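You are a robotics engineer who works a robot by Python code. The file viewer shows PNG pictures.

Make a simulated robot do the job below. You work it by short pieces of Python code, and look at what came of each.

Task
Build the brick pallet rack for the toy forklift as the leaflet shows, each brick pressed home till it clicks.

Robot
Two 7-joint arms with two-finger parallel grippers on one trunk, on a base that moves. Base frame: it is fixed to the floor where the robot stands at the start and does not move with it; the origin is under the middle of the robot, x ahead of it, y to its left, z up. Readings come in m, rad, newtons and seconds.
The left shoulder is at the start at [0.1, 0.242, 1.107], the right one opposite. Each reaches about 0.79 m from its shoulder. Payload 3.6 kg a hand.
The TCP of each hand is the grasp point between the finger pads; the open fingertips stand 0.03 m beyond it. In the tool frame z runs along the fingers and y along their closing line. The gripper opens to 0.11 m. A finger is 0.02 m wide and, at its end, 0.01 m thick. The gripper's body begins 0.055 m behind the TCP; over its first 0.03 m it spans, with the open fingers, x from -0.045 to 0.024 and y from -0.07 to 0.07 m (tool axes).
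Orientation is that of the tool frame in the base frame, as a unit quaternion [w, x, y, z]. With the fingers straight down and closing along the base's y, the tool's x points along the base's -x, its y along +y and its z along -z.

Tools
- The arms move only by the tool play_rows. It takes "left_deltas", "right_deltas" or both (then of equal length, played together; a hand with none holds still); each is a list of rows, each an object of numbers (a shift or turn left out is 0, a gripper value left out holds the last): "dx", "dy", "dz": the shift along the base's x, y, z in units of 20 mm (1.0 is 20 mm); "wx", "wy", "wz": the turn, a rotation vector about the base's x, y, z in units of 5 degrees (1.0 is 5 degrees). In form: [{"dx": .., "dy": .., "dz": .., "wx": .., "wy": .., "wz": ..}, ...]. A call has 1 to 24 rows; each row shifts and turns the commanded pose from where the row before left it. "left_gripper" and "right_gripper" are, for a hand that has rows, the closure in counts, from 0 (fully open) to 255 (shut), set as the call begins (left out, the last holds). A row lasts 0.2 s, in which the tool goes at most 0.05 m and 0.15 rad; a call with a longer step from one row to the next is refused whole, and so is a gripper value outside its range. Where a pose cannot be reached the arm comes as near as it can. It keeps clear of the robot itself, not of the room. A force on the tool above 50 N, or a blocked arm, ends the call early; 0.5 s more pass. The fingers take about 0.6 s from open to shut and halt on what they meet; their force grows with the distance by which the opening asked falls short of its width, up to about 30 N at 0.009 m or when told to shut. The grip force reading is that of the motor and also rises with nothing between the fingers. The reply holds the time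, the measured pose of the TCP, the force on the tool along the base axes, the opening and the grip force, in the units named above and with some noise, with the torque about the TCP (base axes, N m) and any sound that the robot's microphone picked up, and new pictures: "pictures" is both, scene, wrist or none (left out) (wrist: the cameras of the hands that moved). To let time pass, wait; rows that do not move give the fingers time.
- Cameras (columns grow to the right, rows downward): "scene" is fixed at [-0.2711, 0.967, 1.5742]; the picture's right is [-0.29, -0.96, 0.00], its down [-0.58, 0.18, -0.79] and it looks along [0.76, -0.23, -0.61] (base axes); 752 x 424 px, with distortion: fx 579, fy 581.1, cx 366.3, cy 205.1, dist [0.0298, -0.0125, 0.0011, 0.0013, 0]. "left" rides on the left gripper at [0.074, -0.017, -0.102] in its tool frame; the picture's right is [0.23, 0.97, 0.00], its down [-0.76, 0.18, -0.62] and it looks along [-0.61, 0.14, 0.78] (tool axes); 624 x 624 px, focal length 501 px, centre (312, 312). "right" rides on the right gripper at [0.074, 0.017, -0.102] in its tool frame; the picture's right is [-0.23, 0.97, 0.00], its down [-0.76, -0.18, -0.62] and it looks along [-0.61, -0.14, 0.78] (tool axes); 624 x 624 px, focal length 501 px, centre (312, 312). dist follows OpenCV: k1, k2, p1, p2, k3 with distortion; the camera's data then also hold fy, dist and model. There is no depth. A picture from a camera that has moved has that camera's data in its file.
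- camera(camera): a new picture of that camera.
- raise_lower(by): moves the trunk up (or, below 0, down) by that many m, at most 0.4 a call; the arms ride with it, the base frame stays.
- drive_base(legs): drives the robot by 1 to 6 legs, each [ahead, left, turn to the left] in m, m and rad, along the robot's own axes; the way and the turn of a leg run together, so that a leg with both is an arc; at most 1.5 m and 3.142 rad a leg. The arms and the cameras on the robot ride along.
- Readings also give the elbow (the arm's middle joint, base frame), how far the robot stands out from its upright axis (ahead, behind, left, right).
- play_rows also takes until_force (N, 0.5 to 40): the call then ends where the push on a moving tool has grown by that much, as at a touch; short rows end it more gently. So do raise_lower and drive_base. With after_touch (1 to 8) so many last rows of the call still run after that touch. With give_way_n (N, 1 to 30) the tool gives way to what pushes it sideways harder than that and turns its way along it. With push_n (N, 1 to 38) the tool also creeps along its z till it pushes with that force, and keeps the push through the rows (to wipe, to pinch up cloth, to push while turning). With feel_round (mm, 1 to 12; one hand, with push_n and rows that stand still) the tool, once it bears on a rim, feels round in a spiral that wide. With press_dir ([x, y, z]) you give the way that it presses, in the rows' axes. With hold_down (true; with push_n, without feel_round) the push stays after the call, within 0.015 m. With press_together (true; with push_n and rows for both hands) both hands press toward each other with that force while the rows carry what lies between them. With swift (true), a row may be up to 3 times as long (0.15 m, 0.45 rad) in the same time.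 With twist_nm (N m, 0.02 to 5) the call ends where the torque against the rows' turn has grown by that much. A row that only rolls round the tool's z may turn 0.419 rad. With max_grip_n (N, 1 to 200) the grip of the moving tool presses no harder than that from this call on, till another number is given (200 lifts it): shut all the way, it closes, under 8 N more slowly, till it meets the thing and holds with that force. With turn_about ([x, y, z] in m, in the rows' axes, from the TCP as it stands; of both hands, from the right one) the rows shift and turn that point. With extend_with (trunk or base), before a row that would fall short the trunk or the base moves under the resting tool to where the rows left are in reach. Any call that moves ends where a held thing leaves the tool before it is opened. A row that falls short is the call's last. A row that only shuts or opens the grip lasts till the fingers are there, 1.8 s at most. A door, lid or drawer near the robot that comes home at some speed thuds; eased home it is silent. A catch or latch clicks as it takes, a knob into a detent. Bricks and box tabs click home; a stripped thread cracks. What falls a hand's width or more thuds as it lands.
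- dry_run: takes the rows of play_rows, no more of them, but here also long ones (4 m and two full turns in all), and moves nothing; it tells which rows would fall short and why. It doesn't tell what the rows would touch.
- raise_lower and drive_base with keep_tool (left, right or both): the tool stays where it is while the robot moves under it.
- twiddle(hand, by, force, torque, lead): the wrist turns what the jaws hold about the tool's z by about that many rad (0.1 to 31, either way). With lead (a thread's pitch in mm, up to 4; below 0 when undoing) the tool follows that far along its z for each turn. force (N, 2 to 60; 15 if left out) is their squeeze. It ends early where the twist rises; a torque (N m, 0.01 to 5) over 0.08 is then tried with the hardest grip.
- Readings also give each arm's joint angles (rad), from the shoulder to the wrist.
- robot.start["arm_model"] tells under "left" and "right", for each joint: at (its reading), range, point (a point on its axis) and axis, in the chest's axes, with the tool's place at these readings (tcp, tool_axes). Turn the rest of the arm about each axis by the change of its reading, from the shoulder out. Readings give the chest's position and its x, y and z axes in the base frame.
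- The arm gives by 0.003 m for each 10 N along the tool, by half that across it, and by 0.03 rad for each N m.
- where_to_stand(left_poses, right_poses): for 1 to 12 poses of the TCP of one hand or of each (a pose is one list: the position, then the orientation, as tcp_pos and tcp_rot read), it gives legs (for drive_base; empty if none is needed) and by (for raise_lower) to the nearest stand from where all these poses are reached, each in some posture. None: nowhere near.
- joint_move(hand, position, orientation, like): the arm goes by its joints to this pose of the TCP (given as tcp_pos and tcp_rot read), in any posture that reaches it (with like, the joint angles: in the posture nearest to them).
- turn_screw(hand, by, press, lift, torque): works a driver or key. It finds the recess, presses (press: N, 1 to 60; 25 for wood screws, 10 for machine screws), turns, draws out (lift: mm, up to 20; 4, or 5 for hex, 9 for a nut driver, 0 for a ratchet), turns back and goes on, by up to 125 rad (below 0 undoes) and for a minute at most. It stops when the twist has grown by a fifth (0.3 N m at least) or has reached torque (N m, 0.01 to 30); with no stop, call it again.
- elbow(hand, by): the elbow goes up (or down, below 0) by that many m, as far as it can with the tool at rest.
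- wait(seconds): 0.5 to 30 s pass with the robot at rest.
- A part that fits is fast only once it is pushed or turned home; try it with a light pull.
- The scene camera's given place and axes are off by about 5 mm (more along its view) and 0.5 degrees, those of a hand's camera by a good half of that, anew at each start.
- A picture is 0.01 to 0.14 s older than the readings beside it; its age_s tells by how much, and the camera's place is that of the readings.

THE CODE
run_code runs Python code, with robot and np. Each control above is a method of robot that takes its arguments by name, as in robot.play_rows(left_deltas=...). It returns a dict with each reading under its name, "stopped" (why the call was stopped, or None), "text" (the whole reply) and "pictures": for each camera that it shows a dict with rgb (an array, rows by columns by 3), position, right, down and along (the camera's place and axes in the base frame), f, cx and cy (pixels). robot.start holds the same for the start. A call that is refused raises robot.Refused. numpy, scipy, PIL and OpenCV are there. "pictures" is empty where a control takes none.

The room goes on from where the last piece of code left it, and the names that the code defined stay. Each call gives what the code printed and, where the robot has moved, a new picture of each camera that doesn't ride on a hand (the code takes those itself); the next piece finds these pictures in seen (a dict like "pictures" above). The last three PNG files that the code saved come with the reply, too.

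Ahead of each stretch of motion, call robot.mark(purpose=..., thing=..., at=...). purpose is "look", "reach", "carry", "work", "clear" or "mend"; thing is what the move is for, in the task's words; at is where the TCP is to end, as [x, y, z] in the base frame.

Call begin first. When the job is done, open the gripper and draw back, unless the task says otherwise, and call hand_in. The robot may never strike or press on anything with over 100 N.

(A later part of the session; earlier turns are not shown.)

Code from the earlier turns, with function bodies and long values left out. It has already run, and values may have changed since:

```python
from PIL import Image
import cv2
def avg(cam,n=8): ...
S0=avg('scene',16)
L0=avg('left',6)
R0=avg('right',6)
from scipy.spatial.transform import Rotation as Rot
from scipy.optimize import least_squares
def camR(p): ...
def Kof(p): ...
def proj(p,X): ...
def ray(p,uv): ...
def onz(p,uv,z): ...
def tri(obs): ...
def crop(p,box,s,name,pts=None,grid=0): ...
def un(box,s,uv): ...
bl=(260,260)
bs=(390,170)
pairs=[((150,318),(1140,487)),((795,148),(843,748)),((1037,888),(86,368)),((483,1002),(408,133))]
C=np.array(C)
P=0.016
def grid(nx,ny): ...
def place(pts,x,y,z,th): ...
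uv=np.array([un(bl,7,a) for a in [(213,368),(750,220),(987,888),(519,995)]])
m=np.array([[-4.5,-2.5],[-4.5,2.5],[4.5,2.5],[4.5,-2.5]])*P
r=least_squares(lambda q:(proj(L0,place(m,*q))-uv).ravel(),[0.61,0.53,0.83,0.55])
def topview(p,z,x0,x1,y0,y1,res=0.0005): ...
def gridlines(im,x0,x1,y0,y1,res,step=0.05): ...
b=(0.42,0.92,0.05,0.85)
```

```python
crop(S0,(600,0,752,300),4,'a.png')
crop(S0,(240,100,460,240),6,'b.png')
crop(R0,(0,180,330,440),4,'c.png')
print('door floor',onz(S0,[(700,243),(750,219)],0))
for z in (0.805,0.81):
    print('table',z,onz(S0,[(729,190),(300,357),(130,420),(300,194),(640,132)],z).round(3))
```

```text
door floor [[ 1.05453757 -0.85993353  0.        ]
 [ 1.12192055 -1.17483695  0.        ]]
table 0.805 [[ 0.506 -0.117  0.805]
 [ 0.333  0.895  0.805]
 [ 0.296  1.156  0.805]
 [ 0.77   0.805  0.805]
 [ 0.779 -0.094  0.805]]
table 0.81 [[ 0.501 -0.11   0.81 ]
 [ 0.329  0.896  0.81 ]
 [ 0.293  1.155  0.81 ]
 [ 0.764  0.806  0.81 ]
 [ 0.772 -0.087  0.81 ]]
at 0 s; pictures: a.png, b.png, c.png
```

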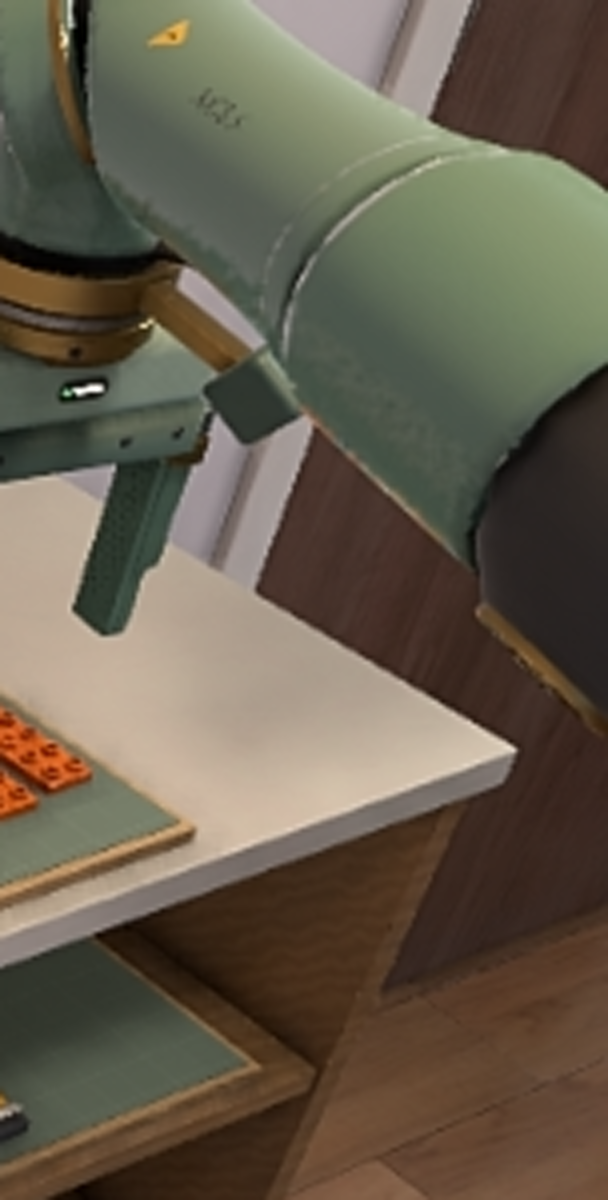

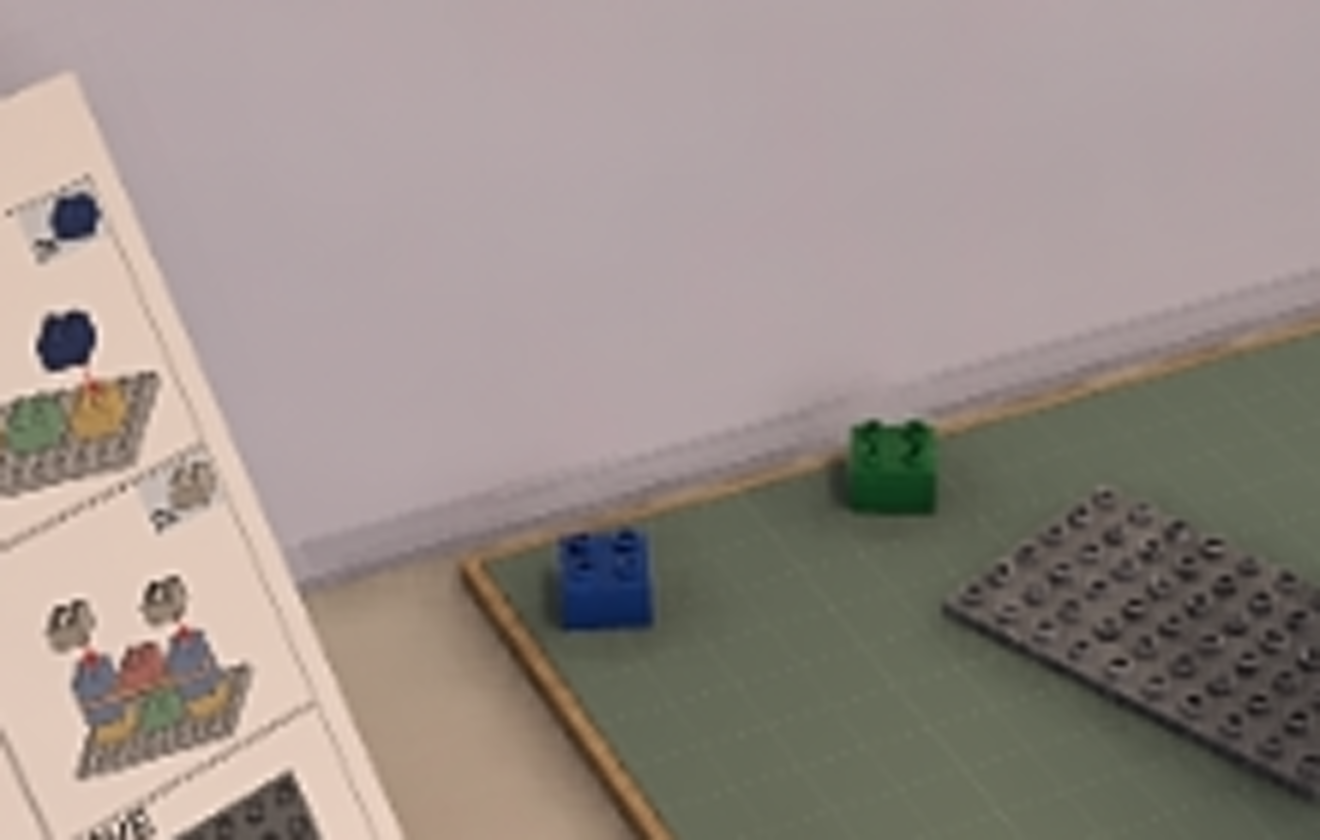

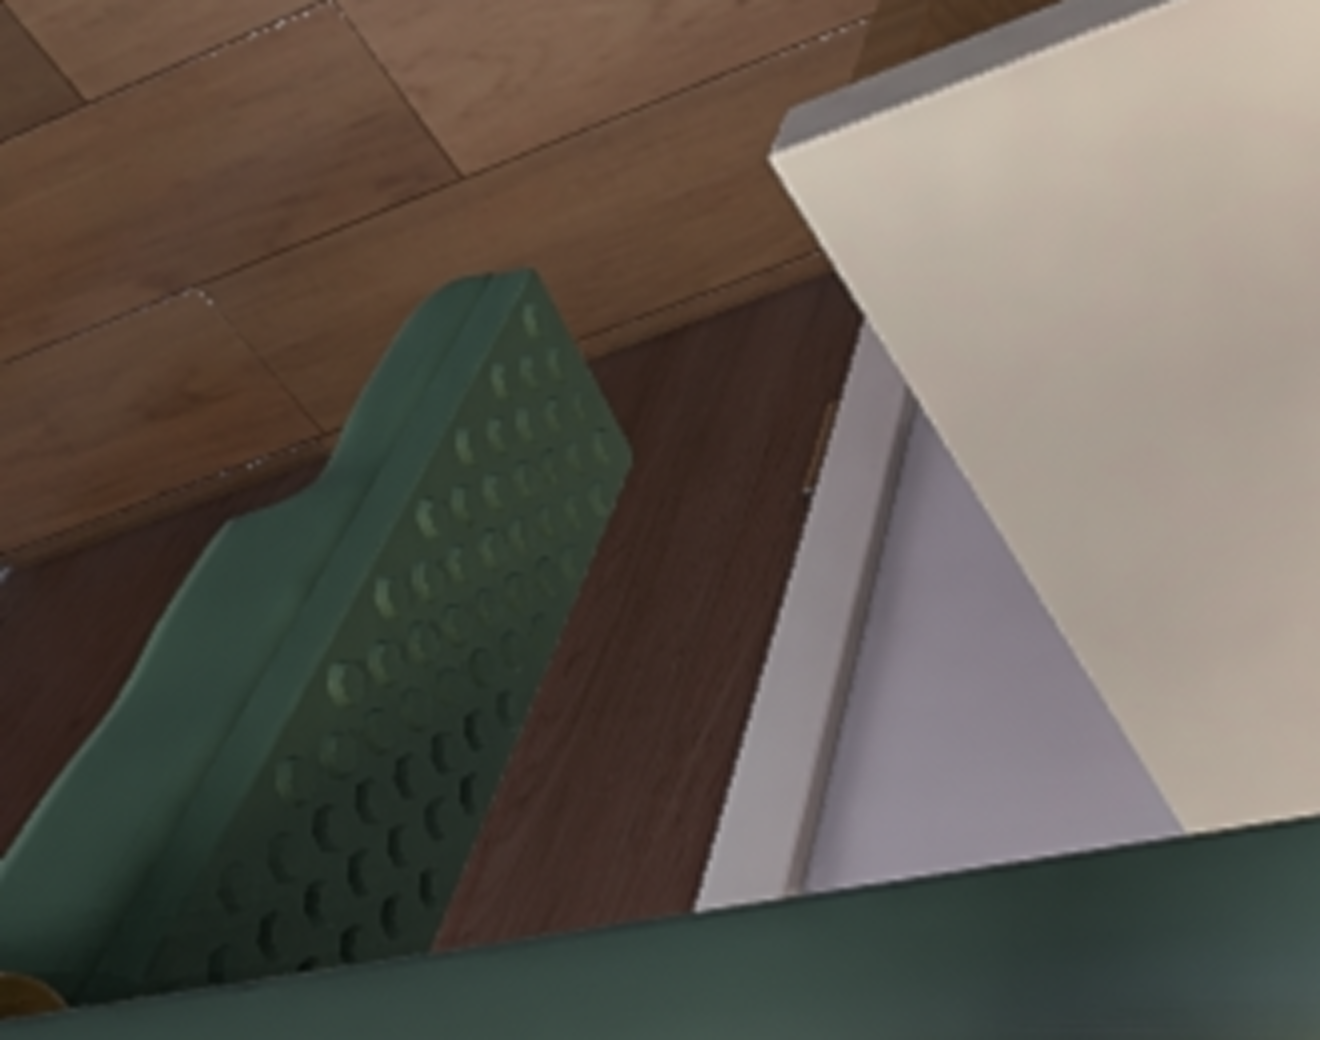

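```python
A=onz(R0,[un((0,180),4,(20,567)),un((0,180),4,(830,275))],0); print('door R',A)
B=onz(S0,[un((600,0),4,(385,992)),un((600,0),4,(606,905))],0); print('door S',B)
print('table corner',tri([(R0,un((0,180),4,(772,157))),(S0,un((600,0),4,(516,750)))]))
T=onz(R0,[(193,219),(624,55)],0.806); print(T, np.degrees(np.arctan2(-(T[1]-T[0])[0],(T[1]-T[0])[1])))
T2=onz(L0,[(0,136),(624,181)],0.806); print(T2, np.degrees(np.arctan2(-(T2[1]-T2[0])[0],(T2[1]-T2[0])[1])))
ang=np.radians(9.0); nW=np.array([np.cos(ang),np.sin(ang),0])
print('n.door',A@nW,B@nW,'front',T@nW,T2@nW,'back edge',onz(S0,[un((240,100),6,(310,590)),un((600,0),4,(50,478))],0.806)@nW)
# door-frame / wall vertical line
for nm,(p,uvs) in {'R':(R0,[un((0,180),4,(915,405)),un((0,180),4,(803,890))]),'S':(S0,[un((600,0),4,(213,562)),un((600,0),4,(410,0))])}.items():
    d=ray(p,uvs); print(nm,np.degrees(np.arctan2(d[:,1],d[:,0])))
def inter(p1,a1,p2,a2):
    d1=np.array([np.cos(a1),np.sin(a1)]);d2=np.array([np.cos(a2),np.sin(a2)])
    t=np.linalg.solve(np.c_[d1,-d2],p2[:2]-p1[:2]); return p1[:2]+t[0]*d1
dR=ray(R0,[un((0,180),4,(915,405)),un((0,180),4,(803,890))]).mean(0); dS=ray(S0,[un((600,0),4,(213,562)),un((600,0),4,(410,0))]).mean(0)
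X=inter(R0['position'],np.arctan2(dR[1],dR[0]),S0['position'],np.arctan2(dS[1],dS[0])); print(X,X@nW[:2])
```

```text
door R [[ 1.09699217 -1.13352571  0.        ]
 [ 0.98860962 -0.41905055  0.        ]]
door S [[ 1.03598885e+00 -8.23677547e-01  0.00000000e+00]
 [ 1.08345826e+00 -1.14289813e+00  2.22044605e-16]]
table corner (array([ 0.51779551, -0.11911183,  0.80798596]), [array([-4.4, -4.7]), array([-2.4, -1.4])])
[[ 0.52413304 -0.11747841  0.806     ]
 [ 0.46924212  0.24068946  0.806     ]] 8.713055519562293
[[0.46551435 0.19789246 0.806     ]
 [0.38408216 0.72012862 0.806     ]] 8.862750566647197
n.door [0.90616389 0.91088425] [0.89438255 0.89133043] front [0.49930242 0.5011171 ] [0.4907403  0.49200641] back edge [0.88036639 0.83572711]
R [-29.4233859  -29.42459959]
S [-46.63365358 -46.59671541]
[ 0.91636607 -0.28934354] 0.859820785325649
at 0 s; pictures: none, as the robot has not moved
```

```python
from scipy.optimize import minimize
BH=0.0192; PH=0.0048; SR=0.0047; SH=0.0045; HR=0.0026
def faces(nx,ny,h,cam,pose):
    # pose: x,y,z(bottom),th -> list of (id, polygon 3D) painted in order
    a=nx*P/2-0.0001;b=ny*P/2-0.0001; out=[]
    cs=[(-a,-b),(a,-b),(a,b),(-a,b)]
    c=cam['position']
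    for i in range(4):
        p0,p1=cs[i],cs[(i+1)%4]
        poly=place(np.array([[*p0,0],[*p1,0],[*p1,h],[*p0,h]]),*pose)
        n=np.cross(poly[1]-poly[0],[0,0,1])
        if n@(c-poly[0])>0: out.append((1+i,poly))
    out.append((5,place(np.array([[*q,h] for q in cs]),*pose)))
    g=place(np.c_[grid(nx,ny),np.full(nx*ny,h)],*pose); t=np.linspace(0,2*np.pi,20,endpoint=False); ci=np.c_[np.cos(t),np.sin(t),0*t]
    for s in g[np.argsort(-np.linalg.norm(g-c,axis=1))]:
        out.append((6,np.r_[s+SR*ci,s+SR*ci+[0,0,SH]])); out.append((7,s+SR*ci+[0,0,SH])); out.append((8,s+HR*ci+[0,0,SH]))
    return out
def render(cam,fs,box,ss=6):
    x0,y0,x1,y1=box; lab=np.zeros(((y1-y0)*ss,(x1-x0)*ss),np.uint8)
    for i,poly in fs:
        uv=((proj(cam,poly)-[x0,y0]+.5)*ss-.5)*16
        cv2.fillConvexPoly(lab,cv2.convexHull(np.round(uv).astype(np.int32)),int(i),cv2.LINE_8,4)
    return lab
def regfit(cam,nx,ny,h,pose,free=(0,1,3),blur=0.7,ss=6,pad=5,steps=(0.003,0.003,0.003,0.15)):
    uv=np.vstack([proj(cam,f[1]) for f in faces(nx,ny,h,cam,pose)])
    box=(int(uv[:,0].min()-pad),int(uv[:,1].min()-pad),int(uv[:,0].max()+pad+1),int(uv[:,1].max()+pad+1))
    img=cam['rgb'][box[1]:box[3],box[0]:box[2]].astype(np.float32); Y=img.reshape(-1,3)
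    free=list(free)
    def cost(q):
        ps=np.array(pose,float); ps[free]=q
        lab=render(cam,faces(nx,ny,h,cam,ps),box,ss)
        A=np.stack([cv2.GaussianBlur(cv2.resize((lab==i).astype(np.float32),img.shape[1::-1],interpolation=cv2.INTER_AREA),(0,0),blur).ravel() for i in range(9)],1)
        co=np.linalg.solve(A.T@A+1e-3*np.eye(9),A.T@Y); e=np.linalg.norm(A@co-Y,axis=1)
        return np.mean(np.sqrt(e*e+25))
    q0=np.array(pose,float)[free]; sim=np.vstack([q0,q0+np.diag(np.array(steps)[free])])
    r=minimize(cost,q0,method='Nelder-Mead',options=dict(initial_simplex=sim,xatol=5e-5,fatol=1e-3,maxfev=250))
    ps=np.array(pose,float); ps[free]=r.x; return ps,r.fun
ZM=0.815
px={'blueA':(155,383),'green':(393,290),'white1':(890,173),'blueB':(997,141),'blueC':(1141,144),'yellow1':(942,263),'blueD':(1187,358),'yellow2':(1353,425),'red':(373,685),'white2':(423,790)}
BR={}
for k,a in px.items():
    X=onz(S0,un((310,120),5,a),ZM+0.011)[0]
    best=min([regfit(S0,2,2,BH,[X[0],X[1],ZM,t]) for t in (-0.5,0,0.5)],key=lambda r:r[1])
    ps=best[0]; ps[3]=(ps[3]+np.pi/4)%(np.pi/2)-np.pi/4; BR[k]=ps
    print(k,ps[:2].round(4),np.degrees(ps[3]).round(1),round(best[1],1),'u',(ps[:2]@nW[:2]).round(3))
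for k,a in {'orange1':(1368,335),'orange2':(1432,302)}.items():
    X=onz(S0,un((310,120),5,a),ZM+0.005)[0]
    ps,c=regfit(S0,8,2,PH,[X[0],X[1],ZM,0.15],steps=(0.002,0.002,0.002,0.03),pad=3); BR[k]=ps; print(k,ps[:2].round(4),np.degrees(ps[3]).round(1),c)
ps,c=regfit(S0,10,6,PH,[0.619,0.537,ZM,0.568],steps=(0.002,0.002,0.002,0.03)); BR['plate']=ps; print(ps,np.degrees(ps[3]))
DIM={k:(2,2,BH) for k in px}; DIM.update(orange1=(8,2,PH),orange2=(8,2,PH),plate=(10,6,PH))
def overlay(cam,items,box,s,name):
    im=crop(cam,box,s,None)
    for (nx,ny,h),ps in items:
        for i,poly in faces(nx,ny,h,cam,ps):
            if i in (6,8): continue
            uv=((proj(cam,poly)-box[:2]+.5)*s-.5)*16
            cv2.polylines(im,[np.round(uv).astype(np.int32)],True,(0,255,255),1,cv2.LINE_AA,4)
    if name: Image.fromarray(im).save(name)
    return im
overlay(S0,[(DIM[k],BR[k]) for k in BR],(310,120,660,310),5,'a.png')
```

```text
blueA [0.7084 0.727 ] -12.4 25.7 u 0.813
green [0.7441 0.6052] -18.1 38.5 u 0.83
white1 [0.7681 0.3476] 26.5 38.8 u 0.813
blueB [0.7785 0.2855] 19.3 32.3 u 0.814
blueC [0.7566 0.2195] 37.8 16.1 u 0.782
yellow1 [0.6925 0.3592] -31.2 16.5 u 0.74
blueD [0.595  0.2906] -35.4 13.1 u 0.633
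yellow2 [0.5323 0.2498] -40.5 33.5 u 0.565
red [0.4986 0.6969] -20.8 26.8 u 0.602
white2 [0.4403 0.6971] 13.0 32.4 u 0.544
orange1 [0.597  0.1994] 8.8 50.28135538811331
orange2 [0.6093 0.1575] 10.4 61.36146156753557
[0.61746544 0.52633133 0.815      0.55327859] 31.700527985306387
at 0 s; pictures: a.png
```

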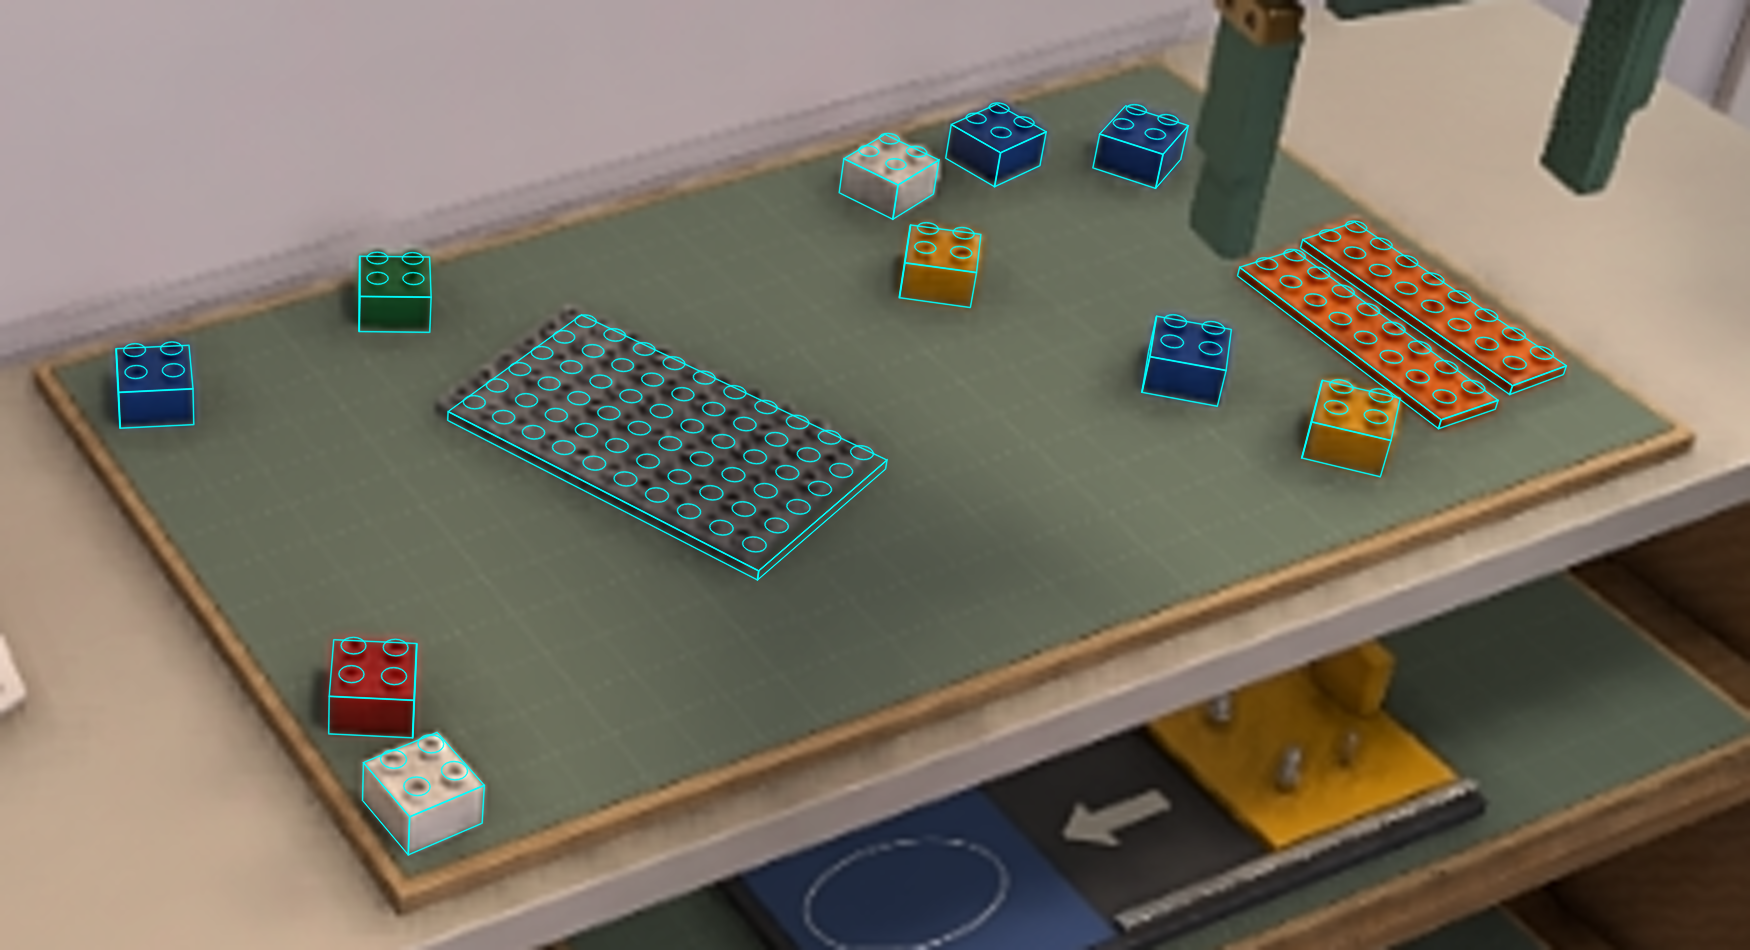

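```python
BR['plate']=np.array([0.619,0.534,ZM,np.radians(32.3)])
R00=np.diag([-1.,1,-1])
def Rt(yaw,tilt=0): return Rot.from_euler('z',yaw).as_matrix()@Rot.from_euler('y',-tilt).as_matrix()@R00
def quat(R): q=Rot.from_matrix(R).as_quat(); return [q[3],q[0],q[1],q[2]]
def qR(q): return Rot.from_quat([q[1],q[2],q[3],q[0]]).as_matrix()
D=np.radians
def gpose(xy,ztip,yaw,tilt=0):
    R=Rt(yaw,tilt); return np.array([xy[0],xy[1],ztip])-0.03*R[:,2],R
def pl(pr): return [float(v) for v in list(pr[0])+quat(pr[1])]
TILT={'green':22,'blueA':14,'white1':14,'blueB':10,'blueC':0}
gp={k:pl(gpose(BR[k][:2],ZM+0.007,BR[k][3],D(TILT.get(k,0)))) for k in BR}
def site(i,z,t=0): 
    return pl(gpose(place(np.array([[i*P,0]]),*BR['plate'])[0],z,BR['plate'][3],D(t)))
Lk=['green','blueA','red','white2']; Rk=['yellow1','yellow2','blueB','blueC','blueD','white1','orange1','orange2']
r=robot.where_to_stand(left_poses=[gp[k] for k in Lk]+[site(0,0.825,22),site(3,0.93),site(-3,0.93),site(3,0.83)],right_poses=[gp[k] for k in Rk]+[site(3,0.825),site(3,0.94),site(-3,0.83)])
print(r['text'])
r=robot.where_to_stand(left_poses=[gp[k] for k in Lk+['blueB','blueC','white1','orange2','yellow2','yellow1']]+[site(3,0.94),site(3,0.83)])
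print(r['text'])
```

```text
legs: [[0.15, 0.525, 0.0]]
by: 0.1
legs: [[0.15, 0.225, 0.0], [0.0, 0.0, -0.262]]
by: 0.0
at 0 s; pictures: scene
```

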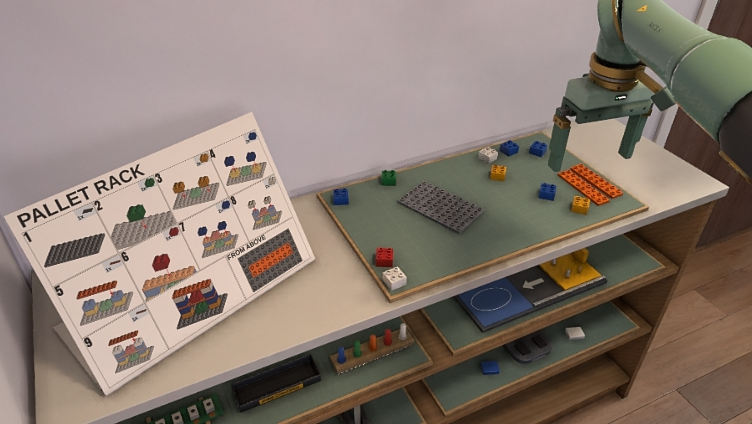

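```python
AM=robot.start['arm_model']
def fk(h,q):
    m=AM[h]; R=np.eye(3); t=np.zeros(3); pts=[];axs=[]
    for i in range(7):
        a=np.array(m['axis'][i]);a=a/np.linalg.norm(a); p=np.array(m['point'][i])
        pts.append(R@p+t); axs.append(R@a)
        Ri=Rot.from_rotvec(a*(q[i]-m['at'][i])).as_matrix()
        t=R@(p-Ri@p)+t; R=R@Ri
    return R@np.array(m['tcp'])+t, R@np.array(m['tool_axes']).T, np.array(pts), np.array(axs)
st=robot.start; CP=np.array(st['chest position']); CA=np.array(st['chest axes']).T
p,R,pts,_=fk('left',st['left_joint angles']); print(CP+CA@p, (CA@R).round(2), (CP+pts@CA.T).round(3))
def ik(h,pos,R,stand,q0=None,dz=0):
    Rb=Rot.from_euler('z',stand[2]).as_matrix(); cp=np.array([stand[0],stand[1],dz])+Rb@CP; ca=Rb@CA
    pc=ca.T@(np.array(pos)-cp); Rc=ca.T@R; rg=np.array(AM[h]['range']); q0=np.array(AM[h]['at'] if q0 is None else q0)
    q0=np.clip(q0,rg[:,0]+.051,rg[:,1]-.051)
    def f(q):
        p,Rr,_,_=fk(h,q); return np.r_[(p-pc)*100,Rot.from_matrix(Rr@Rc.T).as_rotvec()*20,0.02*(q-q0)]
    r=least_squares(f,q0,bounds=(rg[:,0]+.05,rg[:,1]-.05),max_nfev=60); return r.x,np.linalg.norm(r.fun[:6])
tW=np.array([-nW[1],nW[0],0])
def test(stand,h,keys):
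    out=[]
    for k in keys:
        g=gp[k] if isinstance(k,str) else site(*k)
        q,e=ik(h,g[:3],qR(g[3:]),stand); out.append(f"{k}:{q[3]:.2f}"+('' if e<0.1 else f'!{e:.1f}'))
    print(h,np.round(stand,2),' '.join(out))
S_=[(0,0.825,22),(3,0.93),(3,0.825),(-3,0.825)]
for u,v,hd in [(0.14,0.34,9),(0.17,0.34,9),(0.17,0.40,5)]:
    s=u*nW+v*tW; s[2]=D(hd); test(s,'left',Lk+S_); test(s,'right',Rk+S_[1:])
for u,v,hd in [(0.15,0.12,0),(0.17,0.15,-10)]:
    s=u*nW+v*tW; s[2]=D(hd); test(s,'left',Lk+Rk+S_)
```

```text
[0.34135746 0.42950524 1.11391657] [[-1.  0. -0.]
 [ 0.  1.  0.]
 [ 0.  0. -1.]] [[0.1   0.174 1.106]
 [0.1   0.242 1.106]
 [0.079 0.313 1.163]
 [0.057 0.484 1.301]
 [0.153 0.481 1.315]
 [0.341 0.429 1.304]
 [0.341 0.429 1.249]]
left [0.09 0.36 0.16] green:1.57!6.2 blueA:1.31!1.7 red:2.02 white2:2.25 (0, 0.825, 22):2.02!7.4 (3, 0.93):1.64!6.3 (3, 0.825):1.71!7.9 (-3, 0.825):1.95!6.9
right [0.09 0.36 0.16] yellow1:1.22 yellow2:2.15 blueB:1.12!0.3 blueC:1.44!5.3 blueD:1.84 white1:1.13 orange1:1.95 orange2:1.91 (3, 0.93):0.81!3.1 (3, 0.825):0.70!2.4 (-3, 0.825):1.25
left [0.11 0.36 0.16] green:1.62!4.5 blueA:1.38 red:2.14 white2:2.36 (0, 0.825, 22):2.09!6.7 (3, 0.93):1.71!5.0 (3, 0.825):1.77!6.6 (-3, 0.825):2.02!6.1
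right [0.11 0.36 0.16] yellow1:1.40 yellow2:2.26 blueB:1.30 blueC:1.54!4.2 blueD:1.97 white1:1.33 orange1:2.07 orange2:2.04 (3, 0.93):0.88!1.6 (3, 0.825):0.76!0.9 (-3, 0.825):1.40
left [0.11 0.42 0.09] green:1.68!5.1 blueA:1.48 red:2.21 white2:2.43 (0, 0.825, 22):2.11!8.7 (3, 0.93):1.75!6.0 (3, 0.825):1.81!7.6 (-3, 0.825):2.04!7.9
right [0.11 0.42 0.09] yellow1:1.38 yellow2:2.22 blueB:1.25!0.6 blueC:1.53!5.8 blueD:1.94 white1:1.27 orange1:1.99 orange2:1.93 (3, 0.93):1.02!1.7 (3, 0.825):0.92!0.8 (-3, 0.825):1.50
left [0.13 0.14 0.  ] green:1.33 blueA:0.96 red:1.81 white2:1.96 yellow1:1.59!0.5 yellow2:2.21!2.3 blueB:1.64!7.7 blueC:1.70!11.2 blueD:1.99!0.7 white1:1.60!3.9 orange1:2.06!6.9 orange2:2.06!10.1 (0, 0.825, 22):2.12 (3, 0.93):1.57 (3, 0.825):1.56 (-3, 0.825):1.99
left [ 0.14  0.17 -0.17] green:1.63 blueA:1.32 red:1.99 white2:2.12 yellow1:1.82 yellow2:2.32 blueB:1.60!1.9 blueC:1.65!5.5 blueD:2.17 white1:1.67 orange1:2.10!3.2 orange2:2.08!6.3 (0, 0.825, 22):2.33 (3, 0.93):1.84 (3, 0.825):1.83 (-3, 0.825):2.22
at 0 s; pictures: none, as the robot has not moved
```

```python
rng=np.random.default_rng(0)
def ikm(h,pos,R,stand,sign,n=6,dz=0):
    rg=np.array(AM[h]['range']); best=None
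    Rb=Rot.from_euler('z',stand[2]).as_matrix(); cp=np.array([stand[0],stand[1],dz])+Rb@CP; ca=Rb@CA
    pc=ca.T@(np.array(pos)-cp); Rc=ca.T@R; mid=rg.mean(1); hw=(rg[:,1]-rg[:,0])/2
    lo=rg[:,0]+.02; hi=rg[:,1]-.02
    if sign>0: lo[5]=0
    else: hi[5]=0
    def f(q):
        p,Rr,_,_=fk(h,q); return np.r_[(p-pc)*100,Rot.from_matrix(Rr@Rc.T).as_rotvec()*20,0.1*((q-mid)/hw)**5]
    for i in range(n):
        r=least_squares(f,rng.uniform(lo,hi),bounds=(lo,hi),max_nfev=40)
        if best is None or r.cost<best.cost: best=r
    q=best.x; el=cp+ca@fk(h,q)[2][3]
    return q,np.linalg.norm(best.fun[:6]),el
s=0.16*nW+0.36*tW; s[2]=D(9)
for h,ks in [('left',['green','red',(3,0.83),(-3,0.93)]),('right',['yellow2','blueC',(3,0.83),(-3,0.93)])]:
    for k in ks:
        g=gp[k] if isinstance(k,str) else site(*k)
        for sg in (-1,1):
            q,e,el=ikm(h,g[:3],qR(g[3:]),s,sg,4); print(h,k,sg,q.round(2),round(e,2),el.round(2))
```

```text
left green -1 [ 1.46  0.45 -1.28  1.32  1.55 -1.51  0.81] 0.0 [0.42 0.79 1.02]
left green 1 [ 1.92  0.41 -2.05  1.32 -1.78  0.97 -2.93] 0.0 [0.44 0.78 1.13]
left red -1 [ 1.45  1.01 -1.38  2.11  1.98 -1.91  1.18] 0.0 [0.3  0.91 1.05]
left red 1 [-1.13  2.16  1.11  1.98 -1.89  1.53  2.98] 4.06 [0.32 0.91 1.14]
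left (3, 0.83) -1 [ 1.64  0.34 -1.51  1.35  2.03 -1.88  2.01] 0.0 [0.45 0.76 1.06]
left (3, 0.83) 1 [ 1.9  -0.38  2.55  0.53  0.17  1.81  2.98] 7.17 [0.47 0.58 1.11]
left (-3, 0.93) -1 [-1.13  2.55  1.45  1.94  2.19 -1.59  2.21] 5.32 [0.4  0.83 1.16]
left (-3, 0.93) 1 [ 1.71  0.13 -1.24  1.12 -2.84  2.84  2.98] 10.45 [0.47 0.7  1.09]
right yellow2 -1 [ 1.77  0.9  -1.78  2.24  1.92 -1.68  2.73] 0.0 [ 0.49 -0.03  1.09]
right yellow2 1 [ 1.83  0.89 -1.84  2.24 -2.2   1.63 -1.4 ] 0.0 [ 0.49 -0.03  1.1 ]
right blueC -1 [ 1.56  0.61 -1.37  1.22  1.98 -1.9   0.7 ] 0.0 [0.53 0.05 1.05]
right blueC 1 [ 1.17 -0.26  0.5   1.22  1.45  2.62  1.17] 0.0 [0.49 0.27 0.95]
right (3, 0.83) -1 [ 1.65 -0.28 -1.49  0.68  1.98 -1.86  1.14] 0.0 [0.51 0.31 1.07]
right (3, 0.83) 1 [ 1.36 -0.38 -0.73  0.75  2.84  2.26  2.71] 0.37 [0.48 0.33 1.01]
right (-3, 0.93) -1 [ 1.84  0.04 -1.49  1.44  2.29 -2.04  1.68] 0.0 [0.54 0.22 1.12]
right (-3, 0.93) 1 [ 1.61 -0.04 -1.16  1.36 -2.84  2.56  2.98] 1.52 [0.54 0.24 1.06]
at 0 s; pictures: none, as the robot has not moved
```

```python
def ikn(h,pos,R,stand,q0,dz=0):
    rg=np.array(AM[h]['range'])
    Rb=Rot.from_euler('z',stand[2]).as_matrix(); cp=np.array([stand[0],stand[1],dz])+Rb@CP; ca=Rb@CA
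    pc=ca.T@(np.array(pos)-cp); Rc=ca.T@R; mid=rg.mean(1); hw=(rg[:,1]-rg[:,0])/2
    def f(q):
        p,Rr,_,_=fk(h,q); return np.r_[(p-pc)*100,Rot.from_matrix(Rr@Rc.T).as_rotvec()*20,0.1*((q-mid)/hw)**5,0.01*(q-q0)]
    r=least_squares(f,q0,bounds=(rg[:,0]+.02,rg[:,1]-.02),max_nfev=150)
    q=r.x; return q,np.linalg.norm(r.fun[:6]),cp+ca@fk(h,q)[2][3],np.minimum(q-rg[:,0],rg[:,1]-q)
qn=np.array([1.6,0.5,-1.4,1.5,1.9,-1.8,1.3])
for u,v,hd in [(0.15,0.12,0),(0.16,0.10,9),(0.16,0.14,-8)]:
    s=u*nW+v*tW; s[2]=D(hd); print(s.round(3))
    for k in Lk+Rk+S_:
        g=gp[k] if isinstance(k,str) else site(*k)
        q,e,el,mg=ikn('left',g[:3],qR(g[3:]),s,qn); print('  ',k,q.round(2),round(e,2),el.round(2),mg.min().round(2))
```

```text
[0.129 0.142 0.   ]
   green [ 1.19  1.08 -0.92  1.33  1.76 -1.45  0.25] 0.0 [0.38 0.65 1.03] 1.1
   blueA [ 1.21  1.06 -0.78  0.96  1.81 -1.69  0.06] 0.0 [0.38 0.65 1.03] 0.92
   red [ 1.33  1.71 -1.37  1.81  2.03 -1.55  0.2 ] 0.0 [0.22 0.7  1.12] 0.71
   white2 [ 1.32  1.89 -1.44  1.96  2.   -1.44  0.72] 0.0 [0.17 0.69 1.14] 0.55
   yellow1 [ 1.6   0.69 -1.48  1.56  2.01 -1.85  0.91] 0.0 [0.48 0.56 1.06] 0.85
   yellow2 [ 1.66  0.6  -1.65  2.15  1.96 -1.81  1.42] 0.0 [0.5  0.54 1.07] 0.36
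   blueB [ 1.59  0.36 -1.44  1.19  1.77 -1.79  1.73] 0.0 [0.53 0.47 1.05] 0.76
   blueC [ 1.62  0.17 -1.45  0.99  1.97 -1.88  2.07] 0.0 [0.54 0.41 1.05] 0.57
   blueD [ 1.64  0.68 -1.6   1.96  1.98 -1.82  1.24] 0.0 [0.49 0.56 1.07] 0.55
   white1 [ 1.59  0.54 -1.47  1.38  1.71 -1.77  1.87] 0.0 [0.51 0.52 1.05] 0.94
   orange1 [ 1.72  0.4  -1.68  1.81  2.   -1.74  2.12] 0.0 [0.53 0.48 1.08] 0.7
   orange2 [ 1.71  0.26 -1.67  1.67  2.02 -1.75  2.14] 0.0 [0.54 0.44 1.08] 0.66
   (0, 0.825, 22) [ 1.35  1.3  -1.33  2.12  1.5  -1.68  1.93] 0.0 [0.33 0.68 1.06] 0.4
   (3, 0.93) [ 1.92  1.13 -1.6   1.57  2.3  -2.03  1.68] 0.0 [0.39 0.65 1.12] 0.56
   (3, 0.825) [ 1.52  1.12 -1.38  1.56  2.02 -1.82  1.56] 0.0 [0.39 0.65 1.07] 0.84
   (-3, 0.825) [ 1.52  1.28 -1.46  1.99  1.99 -1.77  1.83] 0.0 [0.34 0.67 1.08] 0.52
[0.142 0.124 0.157]
   green [ 1.3   0.83 -0.95  1.17  1.72 -1.53  0.18] 0.0 [0.38 0.62 1.01] 1.13
   blueA [ 1.41  0.79 -0.87  0.71  1.73 -1.7  -0.05] 0.0 [0.39 0.62 1.03] 0.67
   red [ 1.33  1.46 -1.26  1.71  2.02 -1.71  0.24] 0.0 [0.21 0.69 1.09] 0.81
   white2 [ 1.3   1.65 -1.32  1.88  2.01 -1.59  0.77] 0.0 [0.16 0.69 1.11] 0.64
   yellow1 [ 1.6   0.48 -1.48  1.42  2.   -1.88  0.83] 0.0 [0.47 0.54 1.05] 0.86
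   yellow2 [ 1.67  0.45 -1.66  2.06  1.97 -1.81  1.33] 0.0 [0.47 0.53 1.07] 0.45
   blueB [ 1.6   0.13 -1.43  1.01  1.74 -1.78  1.61] 0.0 [0.51 0.44 1.05] 0.53
   blueC [ 1.62 -0.07 -1.43  0.76  1.94 -1.88  1.92] 0.0 [0.51 0.37 1.06] 0.33
   blueD [ 1.65  0.51 -1.6   1.86  1.99 -1.83  1.16] 0.0 [0.46 0.55 1.06] 0.66
   white1 [ 1.59  0.32 -1.45  1.22  1.69 -1.76  1.76] 0.0 [0.49 0.5  1.05] 0.72
   orange1 [ 1.7   0.24 -1.66  1.71  2.01 -1.78  2.04] 0.0 [0.5  0.47 1.07] 0.64
   orange2 [ 1.68  0.1  -1.64  1.57  2.02 -1.8   2.07] 0.0 [0.51 0.43 1.07] 0.5
   (0, 0.825, 22) [ 1.43  1.1  -1.38  2.01  1.51 -1.71  1.87] 0.0 [0.32 0.66 1.05] 0.5
   (3, 0.93) [ 1.88  0.9  -1.56  1.42  2.29 -2.03  1.61] 0.0 [0.38 0.64 1.12] 0.57
   (3, 0.825) [ 1.56  0.89 -1.4   1.41  2.02 -1.86  1.51] 0.0 [0.38 0.63 1.06] 0.85
   (-3, 0.825) [ 1.59  1.07 -1.51  1.88  2.   -1.8   1.78] 0.0 [0.33 0.66 1.07] 0.63
[ 0.136  0.163 -0.14 ]
   green [ 1.19  1.39 -1.12  1.54  1.83 -1.22  0.28] 0.0 [0.38 0.68 1.07] 0.97
   blueA [ 0.82  1.37 -0.6   1.21  1.94 -1.53  0.11] 0.0 [0.37 0.68 1.06] 0.92
   red [ 1.37  1.96 -1.51  1.93  2.01 -1.42  0.15] 0.0 [0.23 0.7  1.15] 0.58
   white2 [ 1.32  2.14 -1.57  2.06  1.97 -1.29  0.65] 0.0 [0.18 0.68 1.17] 0.43
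   yellow1 [ 1.59  0.9  -1.49  1.75  2.   -1.83  1.02] 0.0 [0.51 0.58 1.06] 0.76
   yellow2 [ 1.65  0.73 -1.66  2.28  1.94 -1.82  1.57] 0.0 [0.54 0.54 1.07] 0.23
   blueB [ 1.61  0.58 -1.49  1.43  1.81 -1.79  1.89] 0.0 [0.56 0.5  1.06] 0.98
   blueC [ 1.67  0.41 -1.56  1.25  2.03 -1.8   2.21] 0.0 [0.58 0.44 1.07] 0.79
   blueD [ 1.63  0.85 -1.6   2.11  1.97 -1.81  1.37] 0.0 [0.52 0.57 1.07] 0.4
   white1 [ 1.6   0.75 -1.51  1.59  1.73 -1.77  2.01] 0.0 [0.54 0.55 1.06] 0.92
   orange1 [ 1.75  0.54 -1.73  1.95  1.98 -1.7   2.24] 0.0 [0.57 0.48 1.09] 0.56
   orange2 [ 1.76  0.4  -1.73  1.81  2.01 -1.69  2.25] 0.0 [0.58 0.44 1.09] 0.7
   (0, 0.825, 22) [ 1.25  1.53 -1.3   2.27  1.46 -1.6   2.02] 0.0 [0.35 0.69 1.09] 0.25
   (3, 0.93) [ 1.92  1.38 -1.58  1.76  2.32 -2.07  1.78] 0.0 [0.4  0.67 1.12] 0.55
   (3, 0.825) [ 1.43  1.37 -1.34  1.75  2.02 -1.75  1.62] 0.0 [0.4  0.67 1.08] 0.77
   (-3, 0.825) [ 1.36  1.51 -1.33  2.15  1.96 -1.7   1.87] 0.0 [0.36 0.69 1.09] 0.36
at 0 s; pictures: none, as the robot has not moved
```

```python
robot.mark(purpose='reach',thing='green brick',at=[0.46,0.575,1.114])
r=robot.drive_base(legs=[[0.12,0.145,0.0]]); print(r['text'])
def shot(cam='left',n=4):
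    a=[];ps=[];qs=[]
    for i in range(n):
        r=robot.camera(camera=cam); p=r['pictures'][cam]; a.append(p['rgb'].astype(np.float32))
        if cam!='scene' and f'{cam}_tcp_pos' in r: ps.append(r[f'{cam}_tcp_pos']); qs.append(r[f'{cam}_tcp_rot'])
    q=dict(p); q['rgb']=np.clip(np.mean(a,0)+.5,0,255).astype(np.uint8)
    if ps:
        q['tp']=np.mean(ps,0); q['tR']=Rot.from_matrix([qR(x) for x in qs]).mean().as_matrix(); q['tps']=np.array(ps)
    return q,r
L1,r=shot('left'); R1,_=shot('right'); print(r.keys()); print(r['text'])
Image.fromarray(L1['rgb']).save('a.png'); Image.fromarray(R1['rgb']).save('b.png')
```

```text
clock: 2.3
left_tcp_pos: [0.455, 0.5797, 1.1141]
left_tcp_rot: [-0.001, 0.0, 1.0, 0.001]
left_contact_force: [-0.3, 0.0, 1.1]
left_moment: [0.02, 0.0, 0.05]
left_finger_gap: 0.11
left_grasp_force: 0.2
left_joint angles: [0.586, 2.267, -0.148, 2.04, 2.852, -1.834, 0.843]
left_elbow: [0.1744, 0.6298, 1.2992]
right_tcp_pos: [0.5242, 0.166, 1.1069]
right_tcp_rot: [-0.001, 0.0, 1.0, 0.0]
right_contact_force: [-0.2, -0.1, 1.2]
right_moment: [0.03, -0.06, 0.0]
right_finger_gap: 0.1099
right_grasp_force: 0.2
right_joint angles: [2.361, 0.171, -1.588, 1.66, -1.644, 1.953, -2.286]
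right_elbow: [0.4765, -0.1178, 1.2729]
trunk travel left (down, up): [-0.225, 0.538]
robot x, y, heading: [0.1146, 0.1465, 0.001]
stands out: [0.471, 0.321, 0.558, 0.317]
chest position: [0.196, 0.1493, 1.1112]
chest axes: [[0.9746, 0.0, -0.224], [-0.0001, 1.0, -0.0004], [0.224, 0.0004, 0.9746]]
dict_keys(['stopped', 'text', 'taken', 'pictures'])
taken
at 2 s; pictures: scene, a.png, b.png
```

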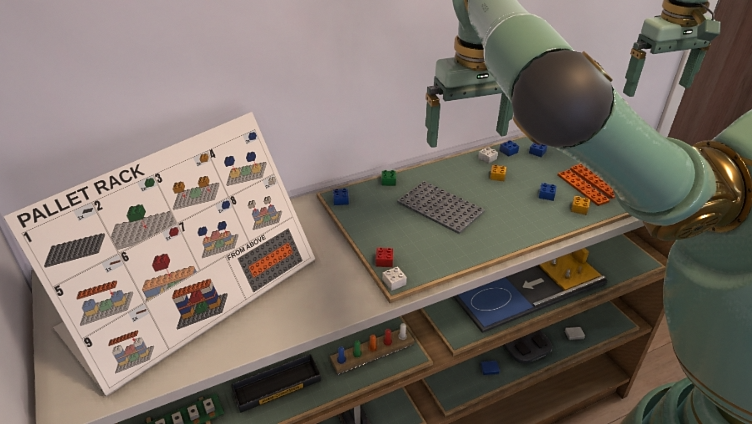

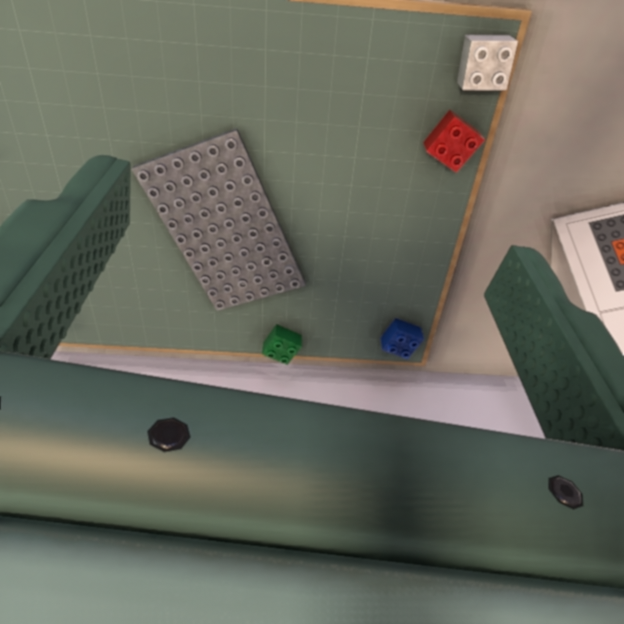

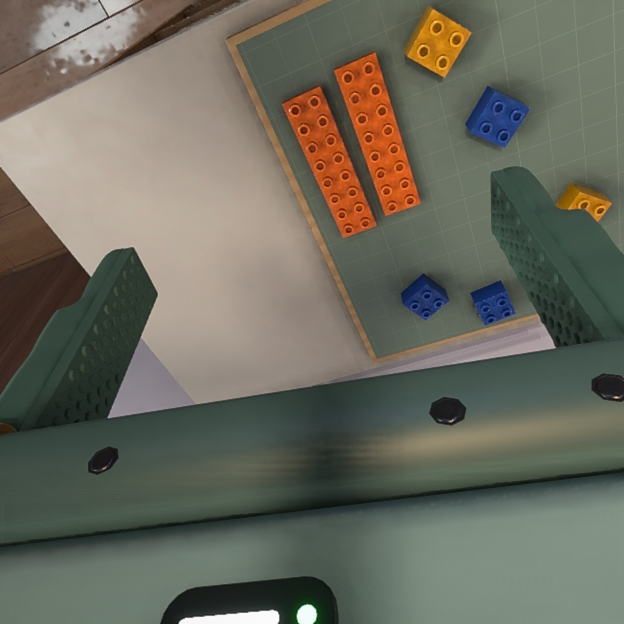

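```python
for i in range(3):
    p=robot.camera(camera='left')['pictures']['left']; print(p['position'],p['along'],p['right'])
crop(L1,(240,300,540,420),5,'a.png')
overlay(R1,[(DIM[k],BR[k]) for k in ['orange1','orange2','yellow2','blueD','blueB','blueC']],(260,0,560,380),4,'b.png')
overlay(L1,[(DIM[k],BR[k]) for k in ['plate','green','blueA','red','white2']],(120,20,540,380),3,'c.png')
```

```text
[0.382  0.5617 1.2178] [ 0.6073  0.1426 -0.7817] [-2.274e-01  9.738e-01  9.000e-04]
[0.382  0.5617 1.2178] [ 0.6073  0.1426 -0.7817] [-2.274e-01  9.738e-01  9.000e-04]
[0.382  0.5617 1.2178] [ 0.6073  0.1426 -0.7817] [-2.274e-01  9.738e-01  9.000e-04]
at 2 s; pictures: a.png, b.png, c.png
```

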